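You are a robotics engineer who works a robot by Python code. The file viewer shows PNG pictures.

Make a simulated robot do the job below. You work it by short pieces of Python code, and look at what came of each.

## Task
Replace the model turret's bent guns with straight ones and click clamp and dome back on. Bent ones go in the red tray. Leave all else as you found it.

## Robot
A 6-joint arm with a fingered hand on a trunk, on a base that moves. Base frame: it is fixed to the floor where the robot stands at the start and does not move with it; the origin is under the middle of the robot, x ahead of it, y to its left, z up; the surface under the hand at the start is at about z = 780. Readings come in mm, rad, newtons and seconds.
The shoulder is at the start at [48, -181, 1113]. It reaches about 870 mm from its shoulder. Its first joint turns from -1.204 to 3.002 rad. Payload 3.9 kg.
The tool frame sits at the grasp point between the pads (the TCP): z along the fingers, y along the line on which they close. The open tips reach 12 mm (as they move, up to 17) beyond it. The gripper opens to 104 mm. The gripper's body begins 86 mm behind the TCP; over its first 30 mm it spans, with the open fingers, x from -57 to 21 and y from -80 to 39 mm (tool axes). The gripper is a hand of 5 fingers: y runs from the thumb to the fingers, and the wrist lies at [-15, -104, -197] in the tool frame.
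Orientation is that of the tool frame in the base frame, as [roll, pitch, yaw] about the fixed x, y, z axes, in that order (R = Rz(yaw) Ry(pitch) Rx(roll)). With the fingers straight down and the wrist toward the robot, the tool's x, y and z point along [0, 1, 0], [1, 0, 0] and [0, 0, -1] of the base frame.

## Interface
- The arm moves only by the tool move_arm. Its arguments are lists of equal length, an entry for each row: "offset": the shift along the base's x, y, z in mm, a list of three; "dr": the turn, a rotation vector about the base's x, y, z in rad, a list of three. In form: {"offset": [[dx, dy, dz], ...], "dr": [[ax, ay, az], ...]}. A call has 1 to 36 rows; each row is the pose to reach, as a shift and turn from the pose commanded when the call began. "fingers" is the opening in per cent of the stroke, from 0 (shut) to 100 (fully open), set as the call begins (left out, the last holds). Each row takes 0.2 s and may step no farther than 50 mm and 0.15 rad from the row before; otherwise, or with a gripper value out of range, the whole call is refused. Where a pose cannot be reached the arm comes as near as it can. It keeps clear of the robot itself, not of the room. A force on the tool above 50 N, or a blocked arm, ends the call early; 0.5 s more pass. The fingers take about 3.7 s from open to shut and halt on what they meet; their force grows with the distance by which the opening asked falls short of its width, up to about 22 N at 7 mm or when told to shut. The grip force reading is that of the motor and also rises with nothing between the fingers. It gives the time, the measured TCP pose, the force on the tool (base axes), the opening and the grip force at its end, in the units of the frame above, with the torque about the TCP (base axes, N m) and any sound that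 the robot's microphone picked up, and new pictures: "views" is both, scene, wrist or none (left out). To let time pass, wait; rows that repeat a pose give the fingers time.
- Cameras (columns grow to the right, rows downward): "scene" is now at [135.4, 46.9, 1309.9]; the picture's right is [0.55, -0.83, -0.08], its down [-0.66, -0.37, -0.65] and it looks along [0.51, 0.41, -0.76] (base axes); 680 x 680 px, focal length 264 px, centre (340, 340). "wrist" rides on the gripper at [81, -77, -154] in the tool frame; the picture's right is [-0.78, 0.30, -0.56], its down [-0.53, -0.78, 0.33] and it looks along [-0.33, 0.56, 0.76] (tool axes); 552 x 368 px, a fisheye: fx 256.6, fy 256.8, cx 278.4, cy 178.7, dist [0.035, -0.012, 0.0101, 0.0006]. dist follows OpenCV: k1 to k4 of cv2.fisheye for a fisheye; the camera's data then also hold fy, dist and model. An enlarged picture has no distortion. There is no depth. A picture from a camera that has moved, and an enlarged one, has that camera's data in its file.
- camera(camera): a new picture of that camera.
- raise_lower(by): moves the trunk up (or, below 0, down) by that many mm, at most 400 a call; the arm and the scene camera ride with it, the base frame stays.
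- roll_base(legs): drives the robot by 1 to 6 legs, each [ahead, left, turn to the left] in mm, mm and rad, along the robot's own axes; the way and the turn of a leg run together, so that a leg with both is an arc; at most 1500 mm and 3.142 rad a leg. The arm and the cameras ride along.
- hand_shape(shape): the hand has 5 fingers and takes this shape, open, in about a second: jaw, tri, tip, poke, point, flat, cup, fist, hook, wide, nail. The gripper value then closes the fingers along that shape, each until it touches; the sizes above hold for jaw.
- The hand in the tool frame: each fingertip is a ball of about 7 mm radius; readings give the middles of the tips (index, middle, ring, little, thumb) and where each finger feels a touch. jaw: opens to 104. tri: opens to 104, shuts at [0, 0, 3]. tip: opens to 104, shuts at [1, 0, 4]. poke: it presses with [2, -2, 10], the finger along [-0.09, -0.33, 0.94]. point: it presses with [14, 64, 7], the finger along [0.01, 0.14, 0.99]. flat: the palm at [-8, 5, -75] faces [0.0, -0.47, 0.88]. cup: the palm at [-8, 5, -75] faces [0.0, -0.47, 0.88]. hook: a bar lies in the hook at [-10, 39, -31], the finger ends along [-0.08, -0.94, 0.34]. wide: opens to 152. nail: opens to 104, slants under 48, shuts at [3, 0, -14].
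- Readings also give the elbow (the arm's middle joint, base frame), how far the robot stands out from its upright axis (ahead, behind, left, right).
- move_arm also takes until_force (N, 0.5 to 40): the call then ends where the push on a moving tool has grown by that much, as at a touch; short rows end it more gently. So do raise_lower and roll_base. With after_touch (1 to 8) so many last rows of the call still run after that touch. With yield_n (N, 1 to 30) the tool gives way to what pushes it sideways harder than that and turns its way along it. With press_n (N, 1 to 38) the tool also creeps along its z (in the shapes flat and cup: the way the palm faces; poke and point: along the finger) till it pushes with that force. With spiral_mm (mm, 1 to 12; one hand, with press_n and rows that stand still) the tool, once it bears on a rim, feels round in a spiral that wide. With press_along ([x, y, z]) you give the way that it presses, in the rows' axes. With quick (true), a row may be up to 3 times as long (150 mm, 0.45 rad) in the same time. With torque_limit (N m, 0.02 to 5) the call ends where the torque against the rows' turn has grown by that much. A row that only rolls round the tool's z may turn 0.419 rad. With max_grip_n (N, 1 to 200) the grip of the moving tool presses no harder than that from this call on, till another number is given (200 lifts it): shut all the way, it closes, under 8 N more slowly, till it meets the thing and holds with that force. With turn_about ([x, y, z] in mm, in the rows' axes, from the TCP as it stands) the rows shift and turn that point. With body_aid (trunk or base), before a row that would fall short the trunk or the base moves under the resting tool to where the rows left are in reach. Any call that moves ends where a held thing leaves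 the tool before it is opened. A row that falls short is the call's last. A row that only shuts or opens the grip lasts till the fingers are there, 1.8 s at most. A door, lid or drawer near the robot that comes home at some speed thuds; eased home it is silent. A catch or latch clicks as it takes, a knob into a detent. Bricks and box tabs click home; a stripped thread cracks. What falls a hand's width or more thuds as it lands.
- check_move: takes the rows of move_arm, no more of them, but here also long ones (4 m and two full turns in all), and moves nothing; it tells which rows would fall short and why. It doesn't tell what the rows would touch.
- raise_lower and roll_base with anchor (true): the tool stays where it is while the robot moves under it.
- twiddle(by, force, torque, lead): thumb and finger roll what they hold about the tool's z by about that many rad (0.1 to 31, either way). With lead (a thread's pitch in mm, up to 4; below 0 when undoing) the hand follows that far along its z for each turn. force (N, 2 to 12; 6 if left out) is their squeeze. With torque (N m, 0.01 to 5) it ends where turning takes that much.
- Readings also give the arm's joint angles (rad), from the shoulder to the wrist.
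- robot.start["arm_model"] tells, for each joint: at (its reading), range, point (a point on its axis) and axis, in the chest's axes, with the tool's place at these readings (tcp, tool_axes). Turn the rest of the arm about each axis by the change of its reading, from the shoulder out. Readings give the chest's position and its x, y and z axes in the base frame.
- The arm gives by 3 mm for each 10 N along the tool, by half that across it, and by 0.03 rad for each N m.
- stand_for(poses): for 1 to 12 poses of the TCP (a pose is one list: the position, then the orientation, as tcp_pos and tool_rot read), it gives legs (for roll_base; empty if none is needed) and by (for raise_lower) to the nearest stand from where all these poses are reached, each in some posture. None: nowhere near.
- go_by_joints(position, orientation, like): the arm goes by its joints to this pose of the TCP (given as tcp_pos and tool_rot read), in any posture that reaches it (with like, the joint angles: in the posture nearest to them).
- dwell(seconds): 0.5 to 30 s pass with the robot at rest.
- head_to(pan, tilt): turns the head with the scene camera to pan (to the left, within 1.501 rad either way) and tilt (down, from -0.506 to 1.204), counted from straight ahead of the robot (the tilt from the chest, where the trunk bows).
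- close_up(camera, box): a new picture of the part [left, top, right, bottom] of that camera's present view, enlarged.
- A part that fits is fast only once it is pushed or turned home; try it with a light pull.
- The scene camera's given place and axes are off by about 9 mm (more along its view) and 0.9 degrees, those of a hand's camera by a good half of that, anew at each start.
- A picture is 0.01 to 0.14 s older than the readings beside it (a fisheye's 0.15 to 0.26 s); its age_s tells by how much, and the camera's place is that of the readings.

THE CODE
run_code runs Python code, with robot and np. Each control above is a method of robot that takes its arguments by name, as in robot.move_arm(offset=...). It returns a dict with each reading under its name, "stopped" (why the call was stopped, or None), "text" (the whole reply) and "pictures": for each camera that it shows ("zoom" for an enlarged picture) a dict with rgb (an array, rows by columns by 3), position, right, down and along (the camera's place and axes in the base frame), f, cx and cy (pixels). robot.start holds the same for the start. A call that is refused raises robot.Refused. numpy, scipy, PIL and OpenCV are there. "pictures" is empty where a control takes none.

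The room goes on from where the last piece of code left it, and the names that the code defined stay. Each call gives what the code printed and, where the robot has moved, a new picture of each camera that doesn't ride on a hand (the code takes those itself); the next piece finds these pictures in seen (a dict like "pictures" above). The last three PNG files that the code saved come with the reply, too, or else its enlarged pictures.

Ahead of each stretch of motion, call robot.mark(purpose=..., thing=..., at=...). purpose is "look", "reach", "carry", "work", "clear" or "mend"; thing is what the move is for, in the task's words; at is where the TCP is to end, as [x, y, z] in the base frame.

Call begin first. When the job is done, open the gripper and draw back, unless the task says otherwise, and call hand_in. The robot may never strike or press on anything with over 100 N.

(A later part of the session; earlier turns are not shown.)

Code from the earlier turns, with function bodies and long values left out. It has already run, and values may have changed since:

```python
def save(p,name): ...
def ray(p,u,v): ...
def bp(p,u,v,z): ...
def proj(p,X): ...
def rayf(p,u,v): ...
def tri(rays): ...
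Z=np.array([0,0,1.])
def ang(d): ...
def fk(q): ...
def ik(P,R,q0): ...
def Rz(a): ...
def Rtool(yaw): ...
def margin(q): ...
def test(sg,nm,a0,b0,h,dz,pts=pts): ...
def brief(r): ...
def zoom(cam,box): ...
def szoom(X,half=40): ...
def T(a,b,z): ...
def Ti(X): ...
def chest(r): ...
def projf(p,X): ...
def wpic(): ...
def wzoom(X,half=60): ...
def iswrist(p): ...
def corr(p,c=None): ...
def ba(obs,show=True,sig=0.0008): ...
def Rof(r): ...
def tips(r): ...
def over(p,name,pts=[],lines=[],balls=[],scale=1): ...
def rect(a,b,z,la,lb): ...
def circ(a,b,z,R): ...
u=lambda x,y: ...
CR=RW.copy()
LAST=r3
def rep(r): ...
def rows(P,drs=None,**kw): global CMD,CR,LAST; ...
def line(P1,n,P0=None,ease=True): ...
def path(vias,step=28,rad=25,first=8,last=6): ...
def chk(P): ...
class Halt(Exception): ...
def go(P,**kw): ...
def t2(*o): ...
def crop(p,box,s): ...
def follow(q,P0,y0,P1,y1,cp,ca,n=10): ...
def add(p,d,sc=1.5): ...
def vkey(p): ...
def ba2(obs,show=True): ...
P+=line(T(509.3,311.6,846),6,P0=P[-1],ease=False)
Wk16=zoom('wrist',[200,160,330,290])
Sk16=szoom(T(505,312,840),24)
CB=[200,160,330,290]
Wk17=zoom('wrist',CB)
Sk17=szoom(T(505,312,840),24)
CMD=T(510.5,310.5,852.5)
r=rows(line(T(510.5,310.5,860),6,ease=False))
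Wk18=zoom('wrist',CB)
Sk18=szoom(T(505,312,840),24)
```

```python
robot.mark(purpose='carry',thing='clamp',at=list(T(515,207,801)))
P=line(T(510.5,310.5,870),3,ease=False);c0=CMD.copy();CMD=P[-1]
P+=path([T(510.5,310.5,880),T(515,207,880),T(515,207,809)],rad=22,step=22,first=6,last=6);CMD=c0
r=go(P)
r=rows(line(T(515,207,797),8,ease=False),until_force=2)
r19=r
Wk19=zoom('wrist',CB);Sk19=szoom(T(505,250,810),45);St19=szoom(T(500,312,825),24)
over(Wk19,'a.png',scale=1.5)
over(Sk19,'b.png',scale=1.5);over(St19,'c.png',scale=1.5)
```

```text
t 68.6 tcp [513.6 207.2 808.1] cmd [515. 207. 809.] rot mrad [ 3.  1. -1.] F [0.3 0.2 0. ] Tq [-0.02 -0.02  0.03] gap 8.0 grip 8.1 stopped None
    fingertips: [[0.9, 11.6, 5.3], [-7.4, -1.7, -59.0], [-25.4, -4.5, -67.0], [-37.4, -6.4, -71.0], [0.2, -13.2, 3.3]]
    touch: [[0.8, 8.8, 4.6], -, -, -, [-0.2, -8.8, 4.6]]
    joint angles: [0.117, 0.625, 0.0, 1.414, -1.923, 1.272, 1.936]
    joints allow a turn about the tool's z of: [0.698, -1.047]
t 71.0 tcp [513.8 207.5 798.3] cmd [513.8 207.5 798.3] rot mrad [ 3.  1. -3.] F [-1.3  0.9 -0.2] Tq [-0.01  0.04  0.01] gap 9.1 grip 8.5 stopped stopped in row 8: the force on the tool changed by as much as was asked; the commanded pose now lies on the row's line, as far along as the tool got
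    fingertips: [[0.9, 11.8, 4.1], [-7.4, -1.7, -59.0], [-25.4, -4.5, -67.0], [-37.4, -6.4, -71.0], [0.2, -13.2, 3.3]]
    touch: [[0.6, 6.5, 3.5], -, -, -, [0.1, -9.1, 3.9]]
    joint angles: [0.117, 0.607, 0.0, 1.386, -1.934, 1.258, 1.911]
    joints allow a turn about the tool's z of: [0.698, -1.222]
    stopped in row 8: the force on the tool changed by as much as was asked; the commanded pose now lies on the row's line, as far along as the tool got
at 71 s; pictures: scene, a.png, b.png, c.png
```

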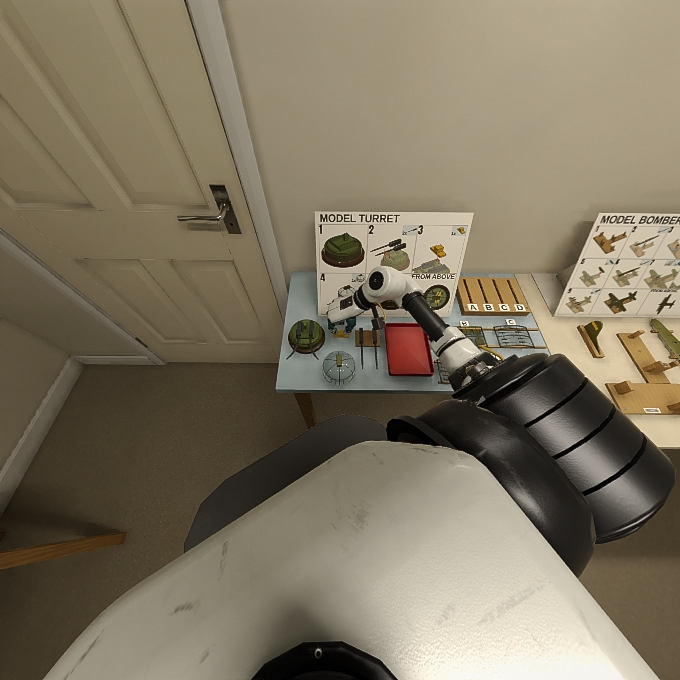

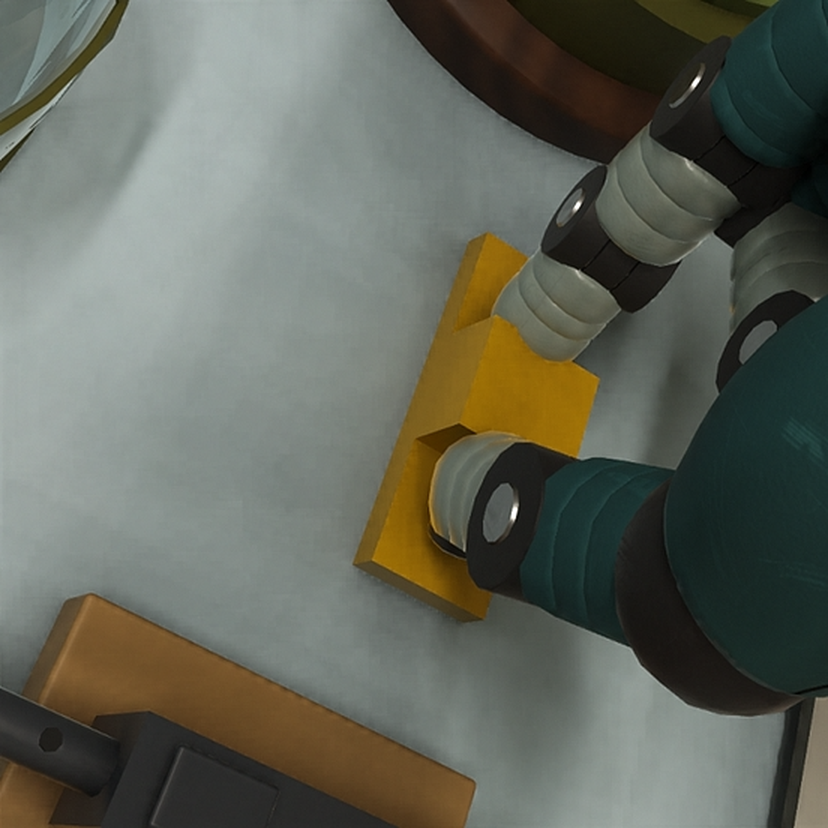

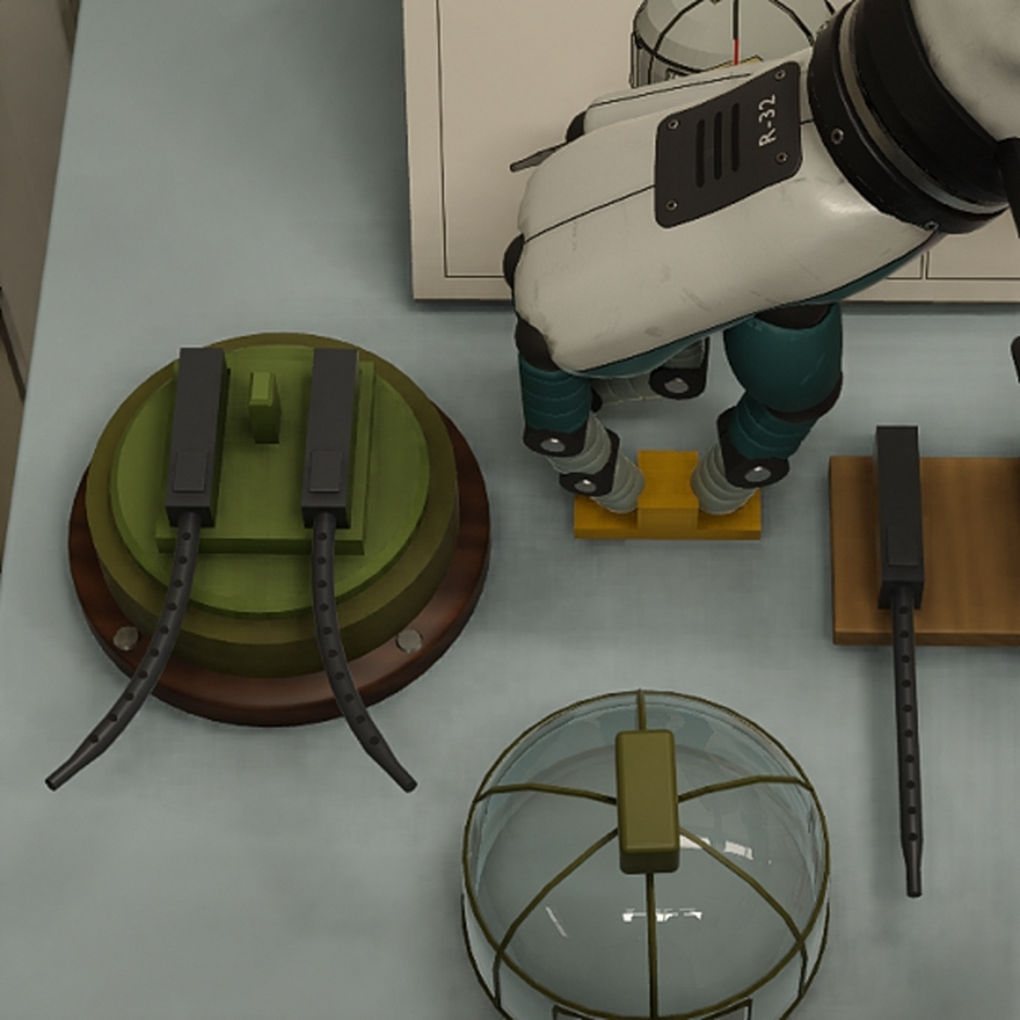

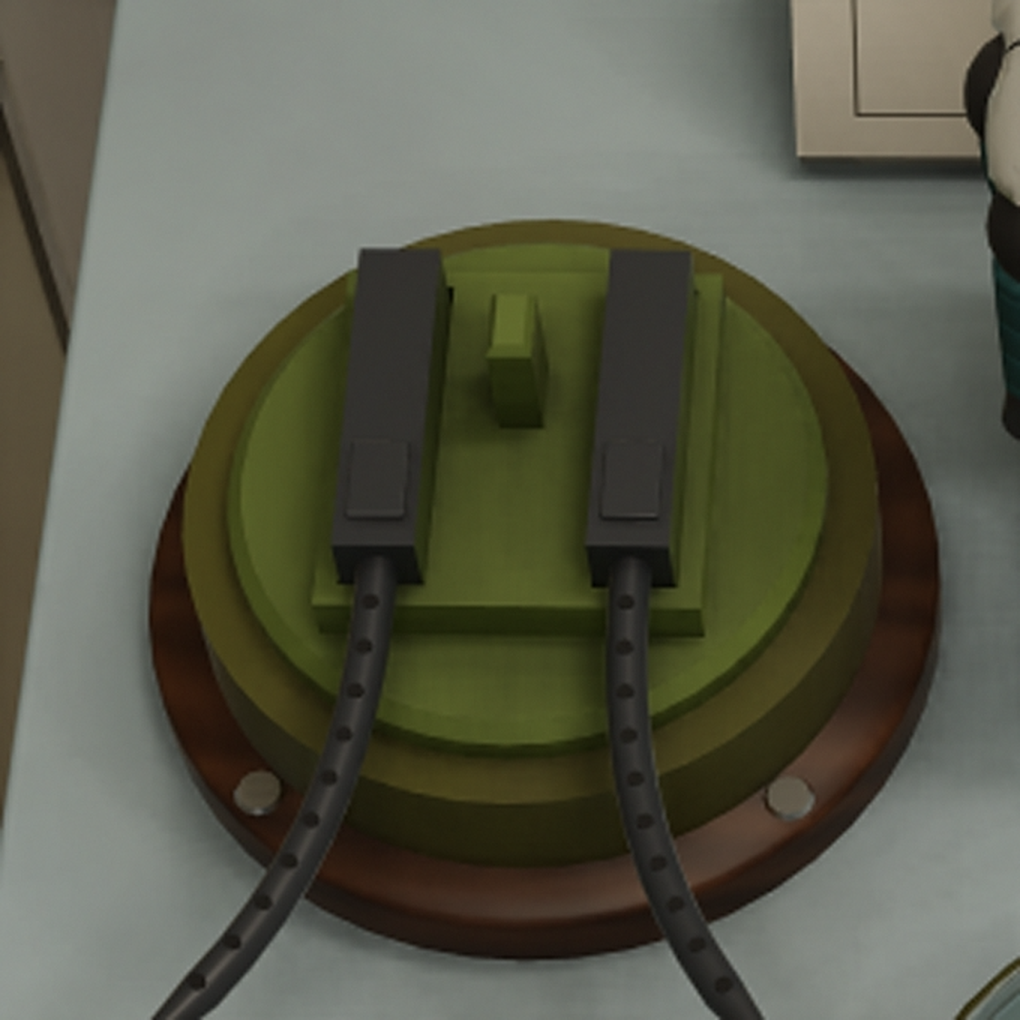

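```python
CLAMP_PARK=Ti(r19['tcp_pos'])
CMD=T(515,207,799.2)
robot.mark(purpose='clear',thing='clamp',at=list(T(515,207,815)))
r=go([CMD],fingers=24)
r=go(line(T(515,207,815),2,ease=False))
Wc20=wzoom(T(505,170,795),70)
robot.mark(purpose='reach',thing='bent gun',at=list(T(494,295,837)))
r=go(path([T(512,210,868),T(493.5,295,868),T(493.5,295,853)],rad=25,first=12),fingers=16.5)
r20=r
Wk20=zoom('wrist',CB);Sk20=szoom(T(500,305,835),24)
over(Wk20,'a.png',balls=tips(r)[[0,4]],lines=[rect(504.8,294.5,832.3,47.8,11)],scale=1.5)
over(Sk20,'b.png',balls=tips(r)[[0,4]],lines=[rect(504.8,294.5,832.3,47.8,11)],scale=1.5)
```

```text
t 73.3 tcp [513.2 207.5 796.8] cmd [515.  207.  799.2] rot mrad [ 3.  1. -3.] F [ 0.3 -0.2  0.6] Tq [ 0.   -0.02  0.01] gap 24.6 grip 0.1 stopped None
    mean force: [-0.02, 0.21, 0.37]
    fingertips: [[-0.6, 19.0, 4.7], [-8.8, -4.0, -48.1], [-25.2, -6.9, -54.8], [-36.0, -8.3, -61.8], [0.4, -19.6, 2.9]]
    touch: [[2.9, 20.5, 12.0], -, -, -, -]
    joint angles: [0.115, 0.607, 0.0, 1.386, -1.932, 1.257, 1.909]
    joints allow a turn about the tool's z of: [0.698, -1.222]
t 74.8 tcp [514.1 208.8 813.3] cmd [515. 207. 815.] rot mrad [ 3.  1. -3.] F [ 1.1 -0.4 -0.2] Tq [0.01 0.01 0.01] gap 25.6 grip 0.0 stopped None
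    fingertips: [[-0.6, 19.0, 4.7], [-8.8, -4.0, -48.1], [-25.2, -6.9, -54.8], [-36.0, -8.3, -61.8], [0.4, -19.6, 2.9]]
    joint angles: [0.122, 0.627, 0.0, 1.422, -1.925, 1.279, 1.948]
    joints allow a turn about the tool's z of: [0.698, -1.047]
t 76.8 tcp [494.3 296.8 850.3] cmd [493.5 295.  853. ] rot mrad [ 1.  1. -3.] F [ 0.7  0.2 -0.6] Tq [ 0.01 -0.04  0.02] gap 17.2 grip 0.1 stopped None
    fingertips: [[1.5, 15.0, 3.9], [-9.4, -3.3, -47.8], [-25.2, -6.9, -54.8], [-36.0, -8.3, -61.8], [0.5, -17.4, 3.3]]
    joint angles: [0.239, 0.435, 0.0, 1.55, -2.164, 1.421, 2.135]
    joints allow a turn about the tool's z of: [0.698, -1.047]
at 77 s; pictures: scene, a.png, b.png
```

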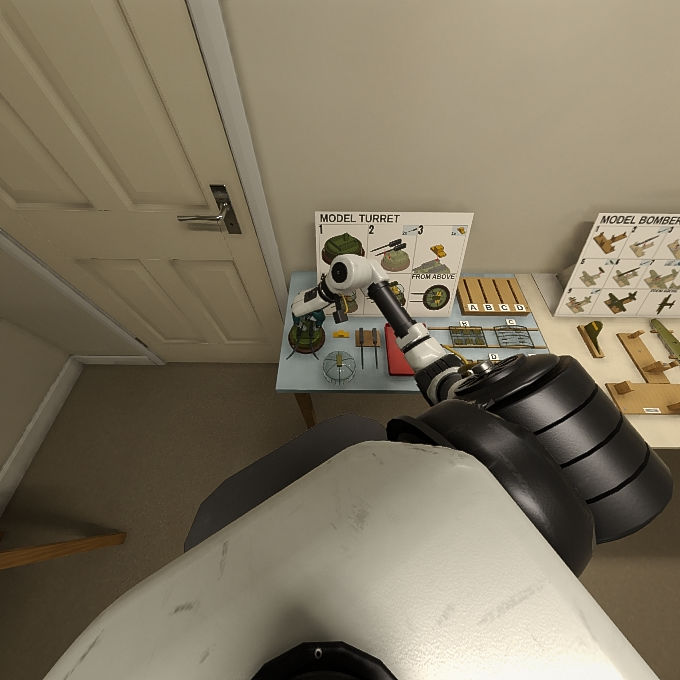

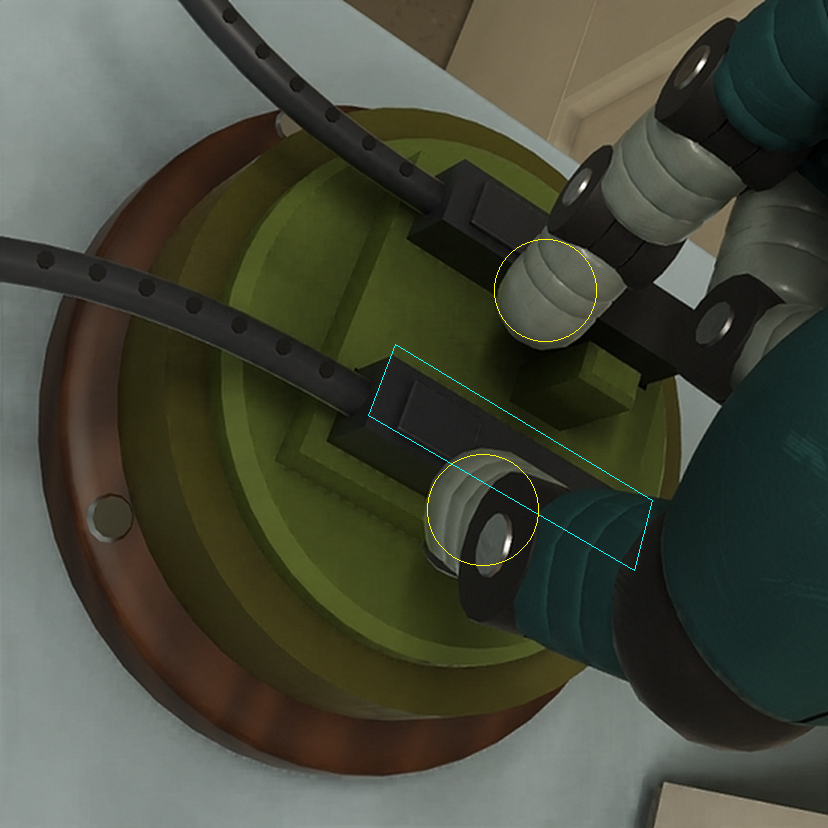

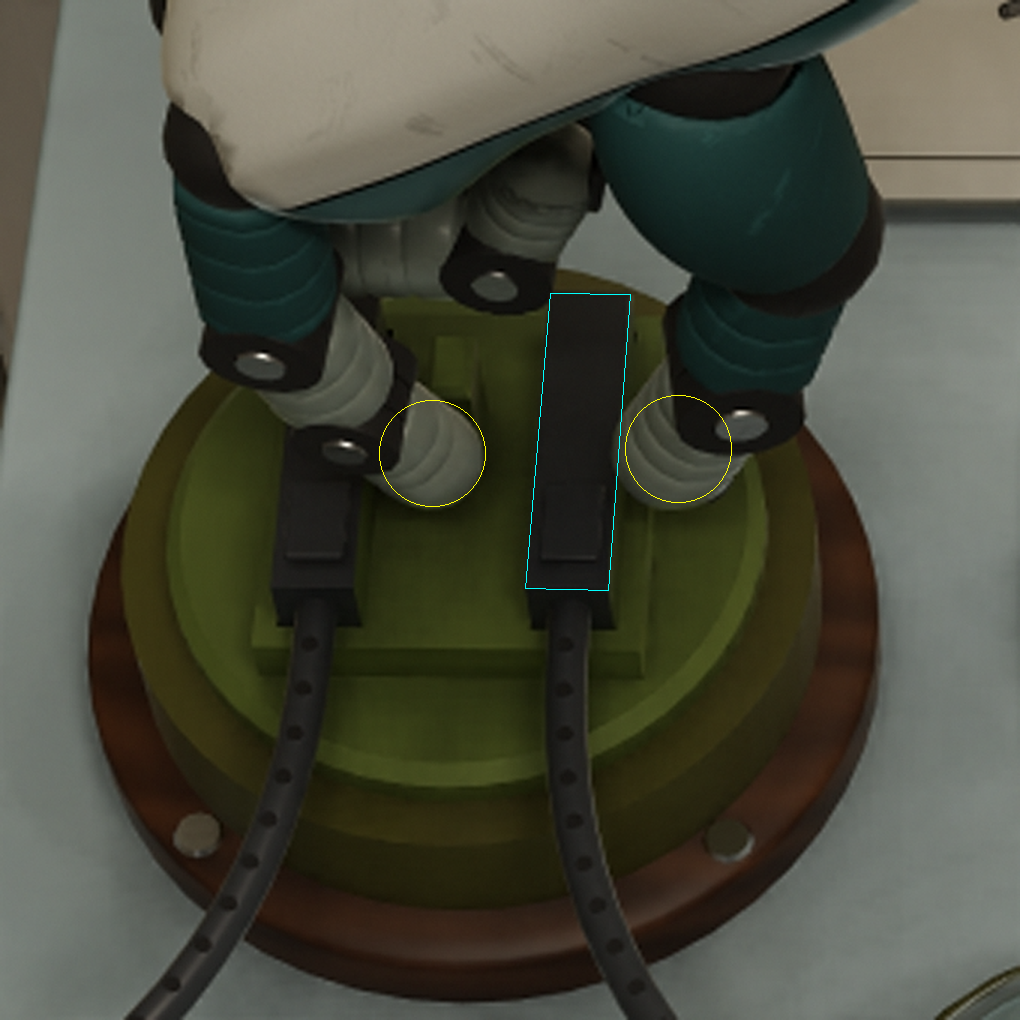

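```python
CMD=np.array(r20['tcp_pos'])
P=line(T(494,294.5,840),3,ease=False);P+=line(T(494,294.5,833),6,P0=P[-1],ease=False)
r=rows(P,until_force=2)
if Ti(r['tcp_pos'])[2]<838.5:
    r=rows([CMD]*2,fingers=0,max_grip_n=8,press_n=1.5)
r21=r
Wk21=zoom('wrist',CB);Sk21=szoom(T(500,305,835),24)
over(Wk21,'a.png',balls=tips(r)[[0,4]],lines=[rect(504.8,294.5,832.3,47.8,11)],scale=1.5)
over(Sk21,'b.png',balls=tips(r)[[0,4]],lines=[rect(504.8,294.5,832.3,47.8,11)],scale=1.5)
```

```text
t 79.1 tcp [492.3 293.9 836.4] cmd [492.3 293.9 836.4] rot mrad [ 5.  1. -3.] F [-0.2  1.   1.7] Tq [ 0.02  0.02 -0.01] gap 17.9 grip 0.0 stopped stopped in row 9: the force on the tool changed by as much as was asked; the commanded pose now lies on the row's line, as far along as the tool got
    fingertips: [[-0.5, 16.2, 3.6], [-9.4, -3.3, -47.8], [-25.2, -6.9, -54.8], [-36.0, -8.3, -61.8], [0.5, -17.4, 3.3]]
    touch: [[2.9, 17.6, 13.2], -, -, -, -]
    joint angles: [0.222, 0.429, 0.0, 1.525, -2.162, 1.391, 2.105]
    joints allow a turn about the tool's z of: [0.698, -1.047]
    stopped in row 9: the force on the tool changed by as much as was asked; the commanded pose now lies on the row's line, as far along as the tool got
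t 80.6 tcp [492.4 294.  836.6] cmd [492.4 294.  836.6] rot mrad [ 3.  1. -3.] F [ 0.1 -0.7 -0.4] Tq [-0.   -0.03  0.01] gap 5.7 grip 8.2 stopped None
    mean force: [0.14, 0.26, -0.08]
    fingertips: [[1.9, 9.2, 3.7], [-9.1, -4.4, -54.2], [-25.1, -7.3, -61.8], [-36.7, -8.2, -67.4], [0.4, -12.0, 2.7]]
    touch: [[1.6, 4.6, 4.6], -, -, -, [-0.1, -7.0, 3.0]]
    joint angles: [0.222, 0.429, 0.0, 1.527, -2.164, 1.393, 2.107]
    joints allow a turn about the tool's z of: [0.698, -1.047]
at 81 s; pictures: scene, a.png, b.png
```

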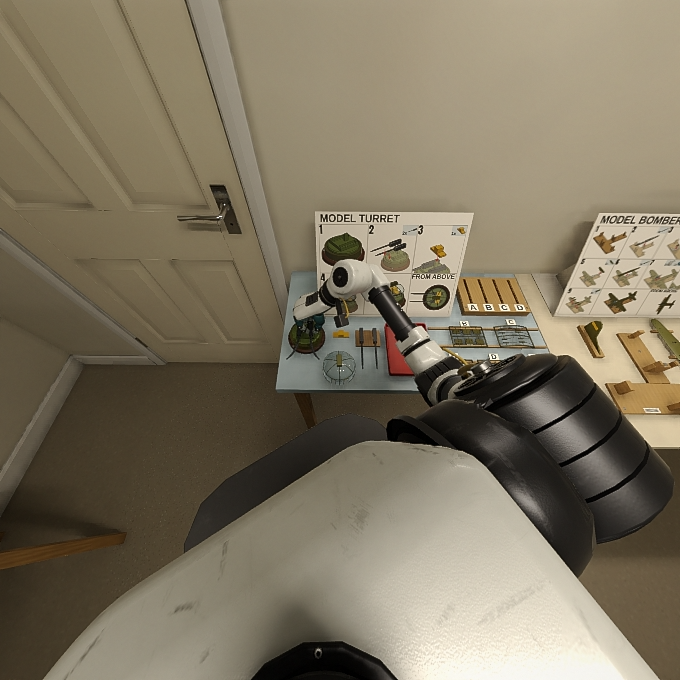

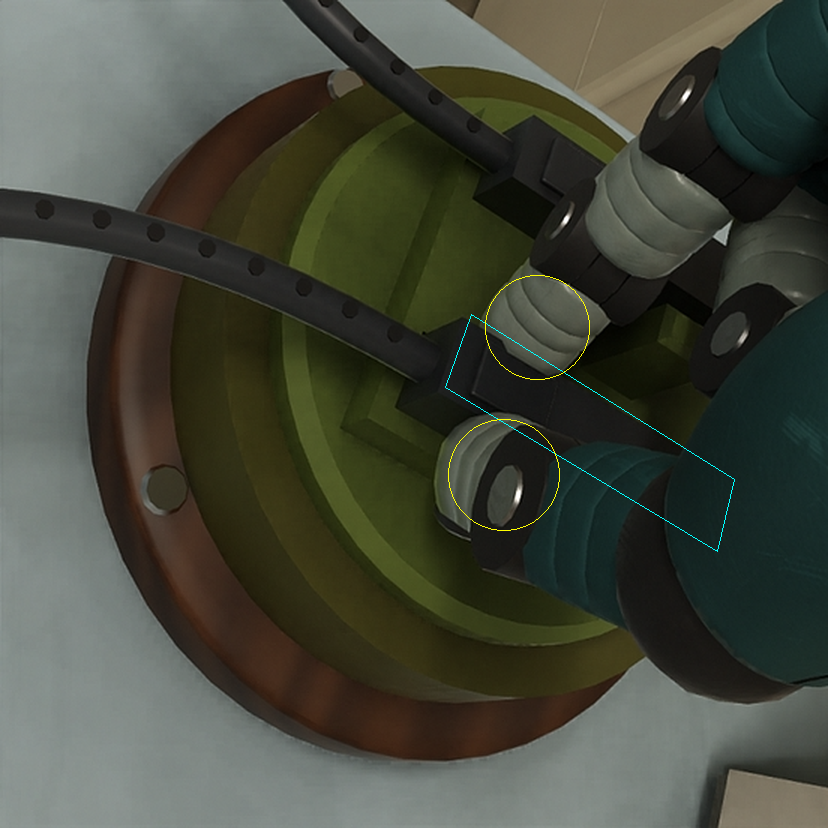

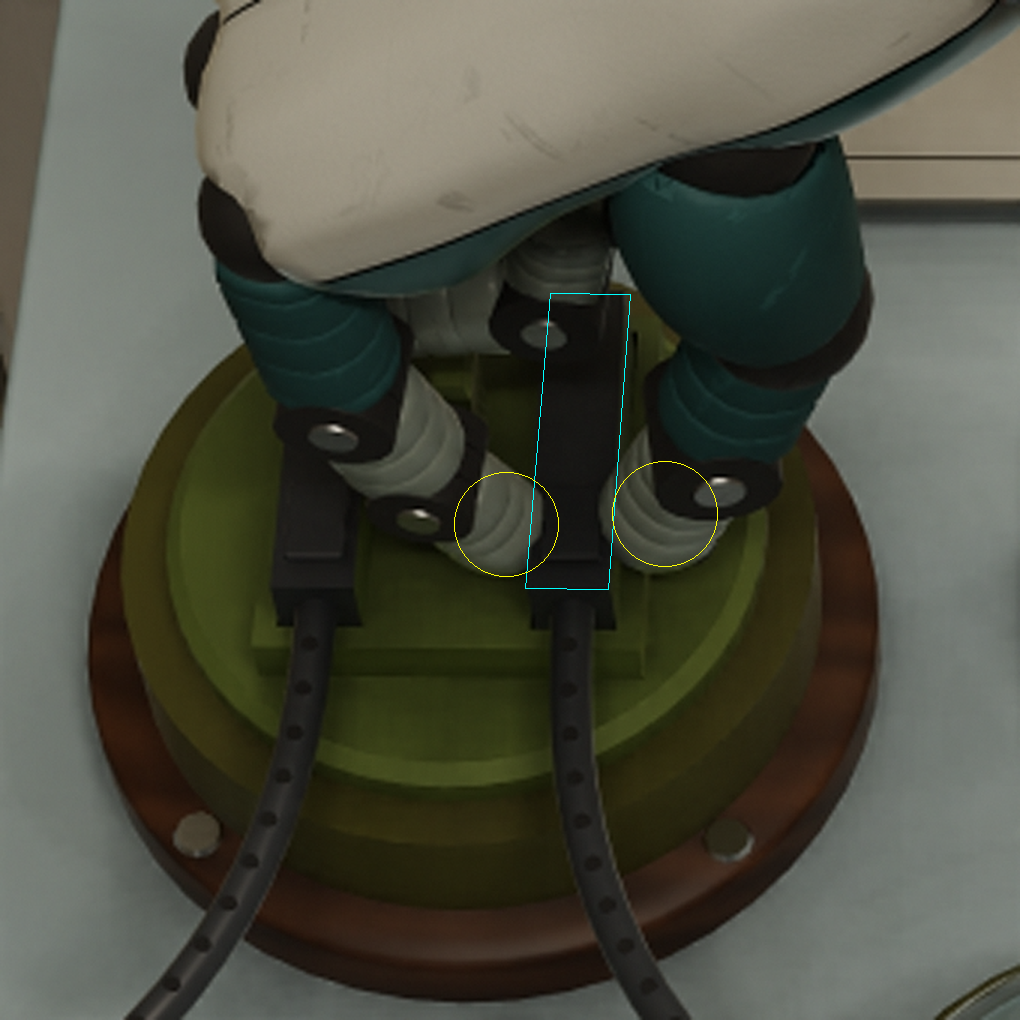

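```python
robot.mark(purpose='carry',thing='bent gun',at=list(T(488,-8,802)))
r=go(line(CMD+Z*14,4))
r22=r
Wk22=zoom('wrist',CB);Sk22=szoom(T(500,305,835),24)
over(Wk22,'a.png',scale=1.5)
over(Sk22,'b.png',scale=1.5)
chk(path([CMD+Z*35,T(488,-8,885),T(488,-8,811)]))
```

```text
t 81.7 tcp [492.9 293.9 850.6] cmd [492.4 294.  850.6] rot mrad [ 3.  1. -3.] F [-1.   0.8  0.2] Tq [ 0.01 -0.    0.05] gap 5.7 grip 8.3 stopped None
    fingertips: [[1.9, 9.2, 3.7], [-8.6, -4.1, -59.0], [-25.3, -3.9, -65.3], [-36.6, -4.3, -71.2], [0.4, -12.0, 2.7]]
    touch: [[0.7, 5.0, 3.7], -, -, -, [-0.4, -6.4, 2.8]]
    joint angles: [0.234, 0.442, 0.0, 1.559, -2.157, 1.421, 2.138]
    joints allow a turn about the tool's z of: [0.698, -1.047]
would fall short: row 11, 12, 13, 14, 15, 16 (row 11: the arm can't take that pose from this posture; short by 12.0 mm and 0.0 rad; another posture of the arm reaches the last pose; with body_aid the robot looks for a place from which the rows are in reach) 18
at 82 s; pictures: scene, a.png, b.png
```

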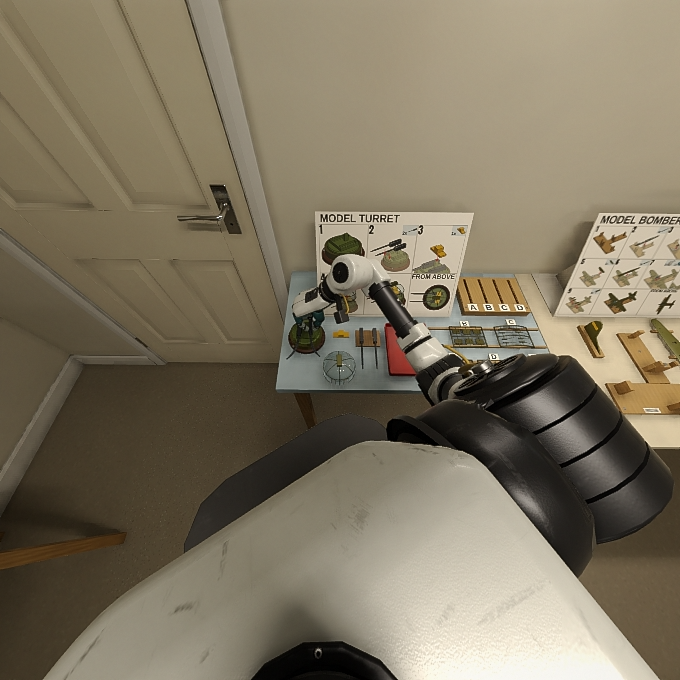

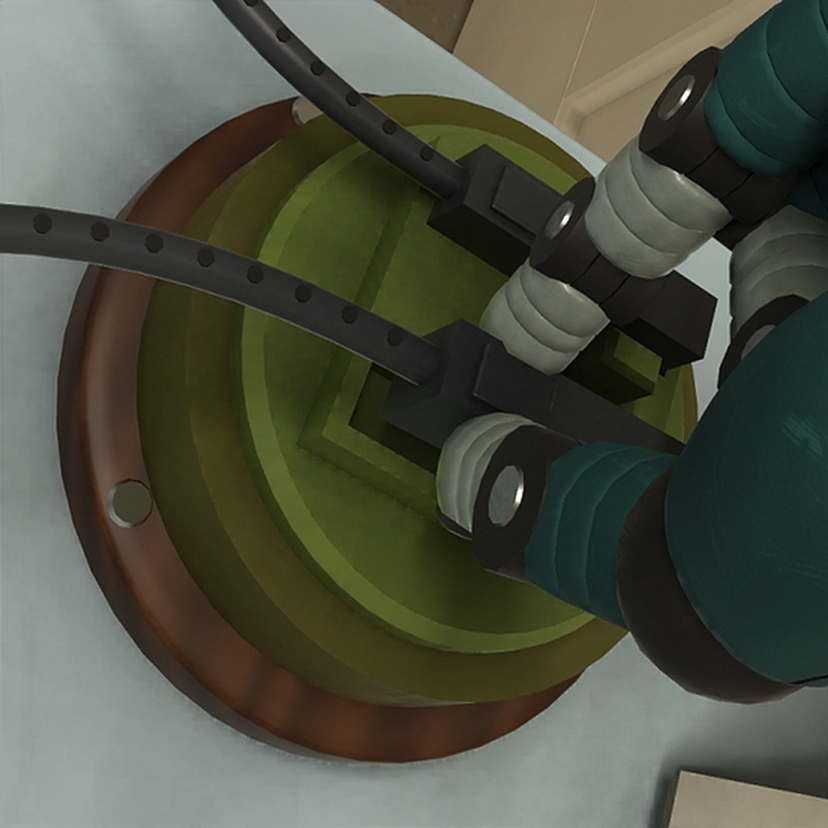

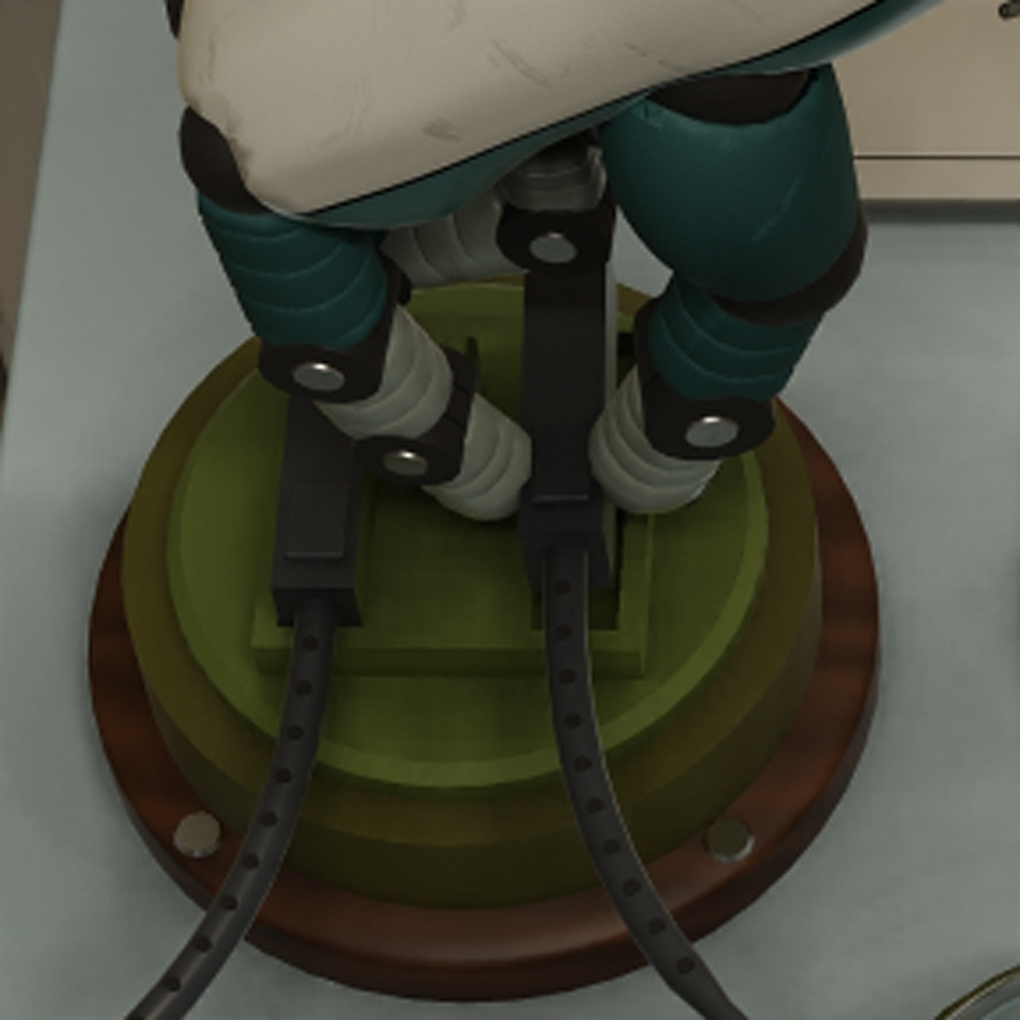

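```python
cp,ca=chest(r)
def sim(P,yaws=None):
    q=np.array(LAST['joint angles']);o=[]
    for i,p in enumerate(P):
        q2,e=ik(ca.T@(p-cp),ca.T@Rz(0 if yaws is None else yaws[i])@CR,q);o.append((np.abs(q2-q).max(),margin(q2),e));q=q2
    o=np.array(o);print('maxstep',o[:,0].max().round(2),'margin',o[:,1].min().round(2),'err',o[:,2].max().round(1),q)
for a,b in [(495,-5),(495,10),(495,50)]:
    P=path([CMD+Z*30,T(500,160,880),T(a,b+15,835),T(a,b,811)],step=30);chk(P);sim(P)
Str=szoom(T(460,15,790),40);over(Str,'a.png',lines=[rect(460,15,798,175,127)],scale=1.5)
```

```text
every row is in reach 15
maxstep 0.15 margin 0.55 err 0.0 [-0.478  1.171  0.     1.34  -1.053  0.948  1.413]
every row is in reach 15
maxstep 0.13 margin 0.55 err 0.0 [-0.432  1.14   0.     1.359 -1.128  0.961  1.473]
every row is in reach 14
maxstep 0.1 margin 0.55 err 0.0 [-0.312  1.049  0.     1.403 -1.319  1.009  1.621]
at 82 s; pictures: scene, a.png
```

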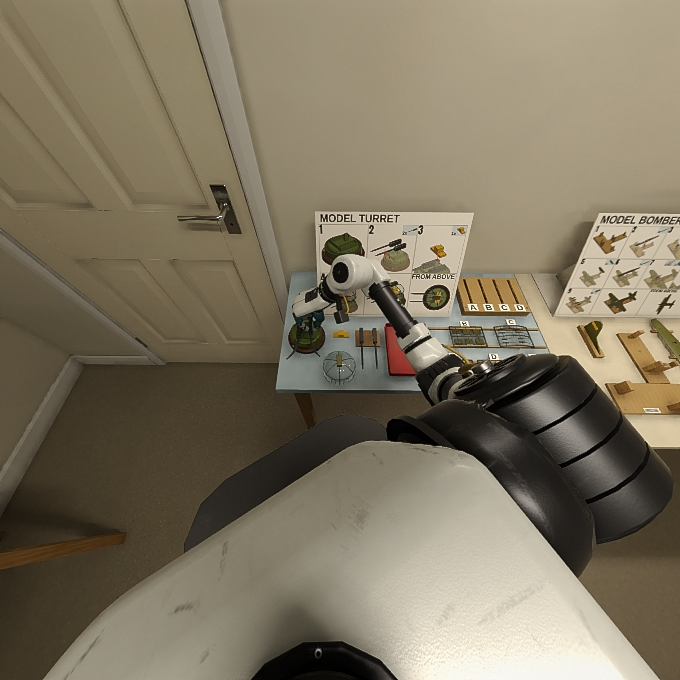

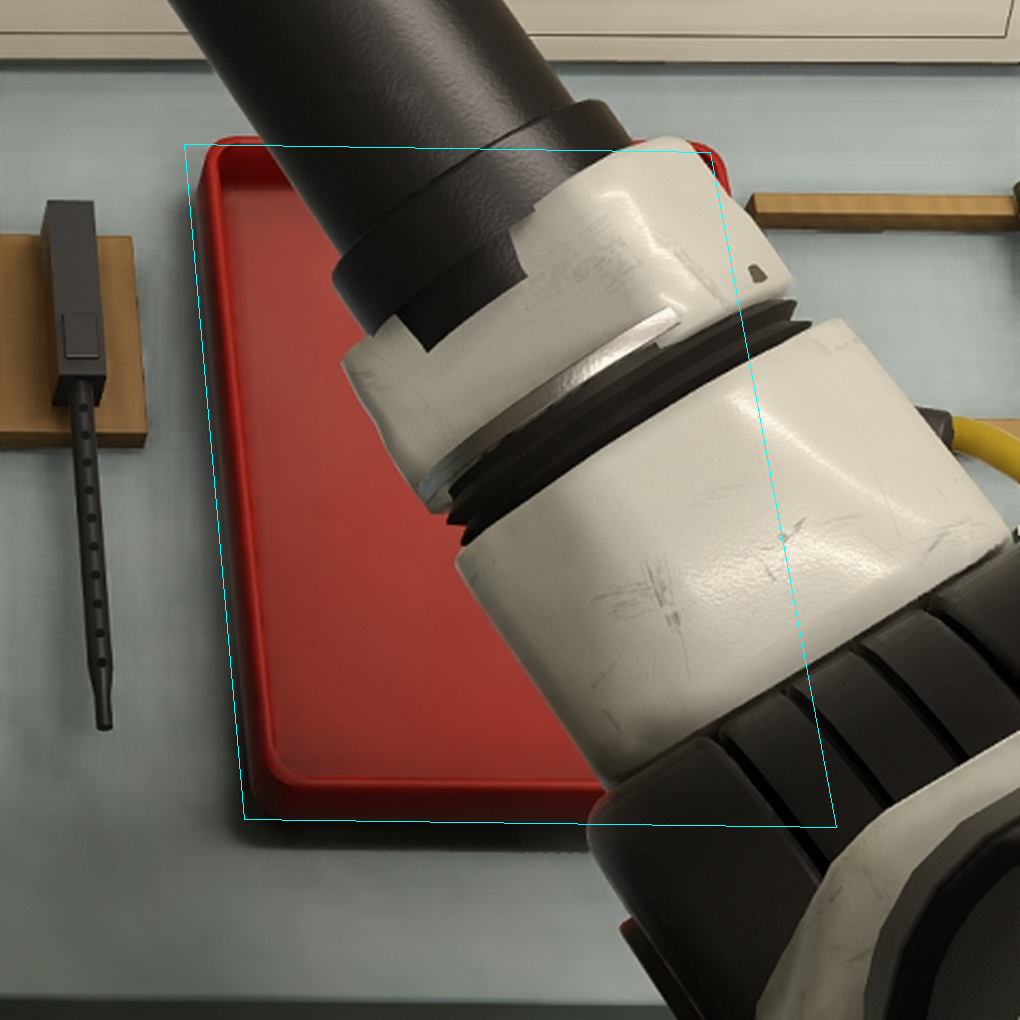

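```python
robot.mark(purpose='carry',thing='bent gun',at=list(T(494,-4,801)))
r=go(path([CMD+Z*30,T(497,160,880),T(494,8,836),T(494,-4,809)],step=30))
r=rows(line(T(494,-4,795),8,ease=False),until_force=2)
r23=r
W23=wpic();save(W23,'w.png')
Wk23=zoom('wrist',[130,100,350,320]);over(Wk23,'a.png',scale=1.5)
St23=szoom(T(500,312,825),20);over(St23,'c.png',scale=1.5)
```

```text
t 85.4 tcp [493.7  -4.7 808.2] cmd [494.  -4. 809.] rot mrad [ 5. -1. -3.] F [-0.1 -0.2  0. ] Tq [ 0.02 -0.02 -0.01] gap 6.1 grip 7.9 stopped None
    fingertips: [[1.8, 8.7, 3.9], [-8.6, -4.1, -59.0], [-25.3, -3.9, -65.3], [-36.6, -4.3, -71.2], [1.8, -12.3, 2.9]]
    touch: [[1.5, 4.6, 4.2], -, -, -, [1.1, -6.2, 2.7]]
    joint angles: [-0.492, 1.176, 0.0, 1.36, -1.051, 0.927, 1.424]
    joints allow a turn about the tool's z of: [0.175, -1.396]
t 87.1 tcp [493.6  -4.2 802. ] cmd [493.6  -4.2 802. ] rot mrad [ 5. -1. -3.] F [-0.   0.8  0.7] Tq [-0.02  0.01  0.04] gap 5.1 grip 8.2 stopped stopped in row 6: the force on the tool changed by as much as was asked; the commanded pose now lies on the row's line, as far along as the tool got
    fingertips: [[1.8, 8.7, 3.9], [-8.6, -4.1, -59.0], [-25.3, -3.9, -65.3], [-36.6, -4.3, -71.2], [0.9, -13.3, 3.0]]
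    touch: [[1.4, 5.5, 4.4], -, -, -, [0.9, -5.6, 3.2]]
    joint angles: [-0.457, 1.141, 0.0, 1.333, -1.094, 0.953, 1.426]
    joints allow a turn about the tool's z of: [0.349, -1.396]
    stopped in row 6: the force on the tool changed by as much as was asked; the commanded pose now lies on the row's line, as far along as the tool got
at 87 s; pictures: scene, w.png, a.png, c.png
```

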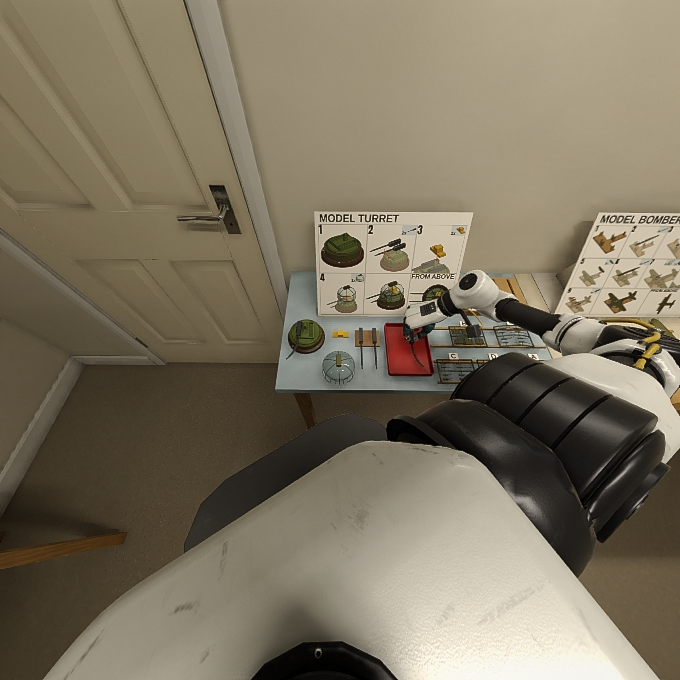

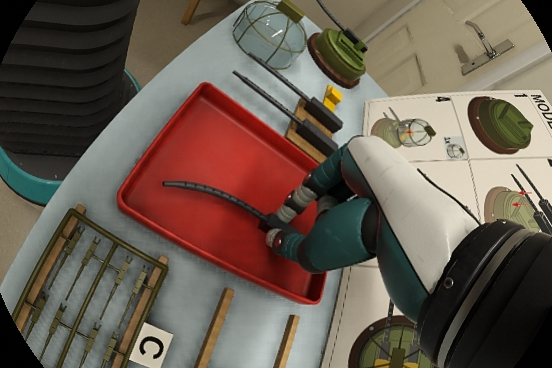

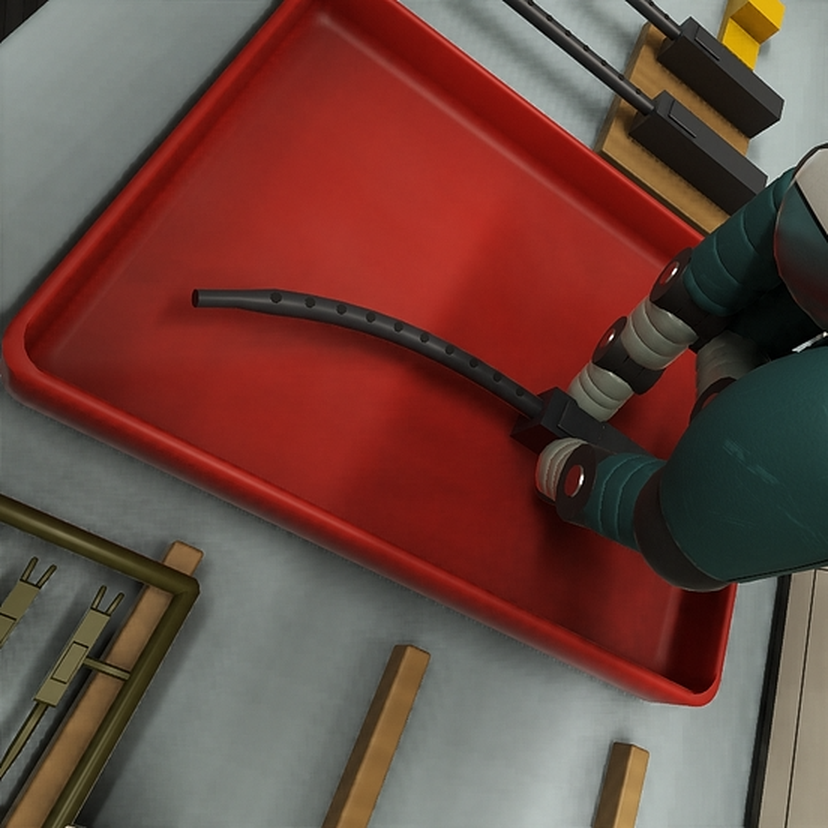

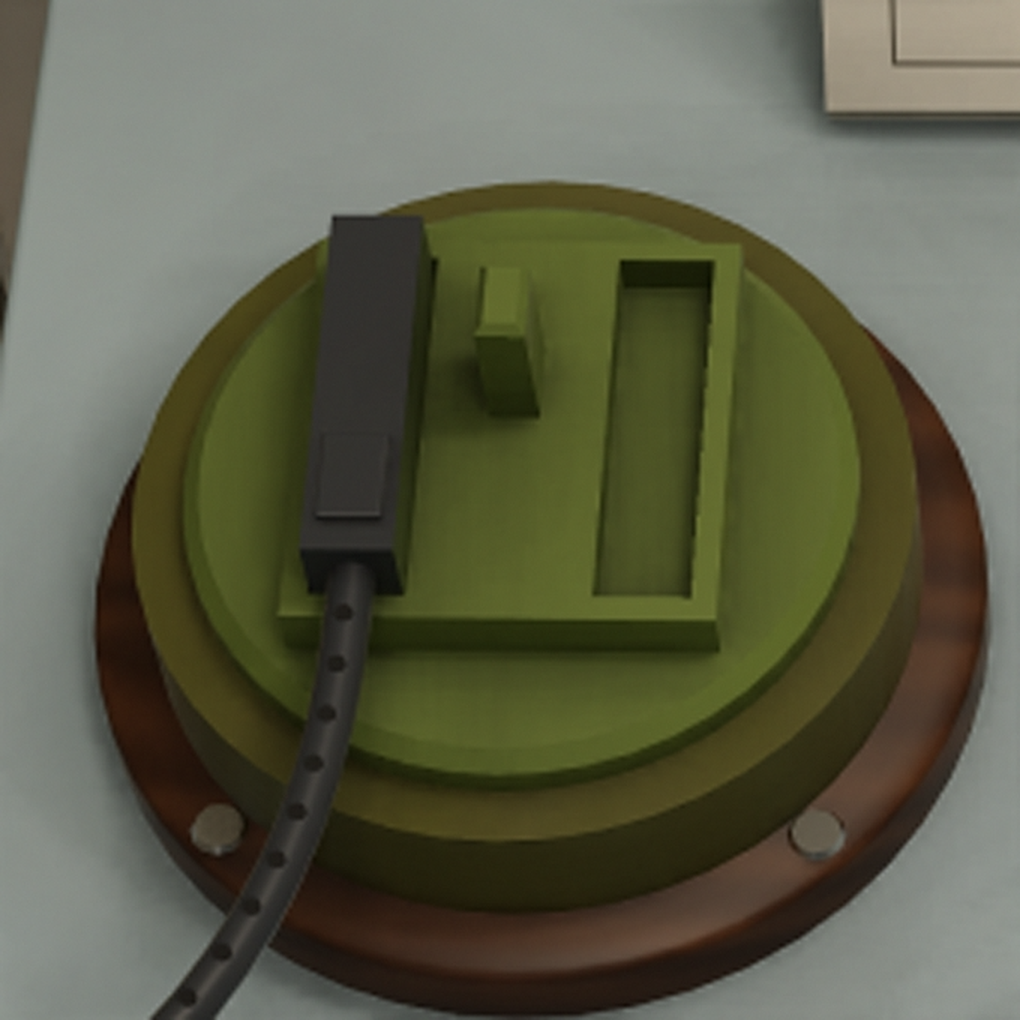

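```python
robot.mark(purpose='clear',thing='bent gun',at=list(T(494,-4,828)))
r=go([CMD],fingers=20)
robot.mark(purpose='reach',thing='straight gun',at=list(T(493,108,807)))
P=path([T(494,-4,832),T(493,108,836),T(493,108,822)],rad=14);chk(P)
r=go(P)
r24=r
Wk24=zoom('wrist',CB);Sk24=szoom(T(480,110,805),28)
L=[rect(503.4,107.9,803.7,47.8,11),rect(503.4,147.6,803.7,47.8,11)]
over(Wk24,'a.png',balls=tips(r)[[0,4]],lines=L,scale=1.5)
over(Sk24,'b.png',balls=tips(r)[[0,4]],lines=L,scale=1.5)
```

```text
t 88.4 tcp [493.6  -4.2 802. ] cmd [493.6  -4.2 802. ] rot mrad [ 3. -1. -3.] F [-0.8  0.8 -0.2] Tq [0.   0.01 0.  ] gap 20.2 grip 0.1 stopped None
    mean force: [0.13, 0.01, -0.15]
    fingertips: [[0.1, 17.5, 3.5], [-7.6, -4.4, -51.0], [-24.5, -5.5, -57.0], [-37.9, -7.4, -64.4], [-0.5, -18.8, 3.1]]
    joint angles: [-0.457, 1.141, 0.0, 1.333, -1.094, 0.953, 1.426]
    joints allow a turn about the tool's z of: [0.349, -1.396]
every row is in reach 9
t 90.7 tcp [494.8 108.6 823.5] cmd [493. 108. 822.] rot mrad [ 3.  1. -3.] F [0.5 0.  0.1] Tq [-0.03 -0.01 -0.01] gap 20.2 grip 0.2 stopped None
    fingertips: [[0.1, 17.5, 3.5], [-7.5, -4.2, -48.4], [-24.6, -7.1, -54.9], [-35.7, -7.6, -62.0], [-0.5, -18.8, 3.1]]
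    joint angles: [-0.175, 0.942, 0.0, 1.501, -1.548, 1.084, 1.836]
    joints allow a turn about the tool's z of: [0.698, -1.047]
at 91 s; pictures: scene, a.png, b.png
```

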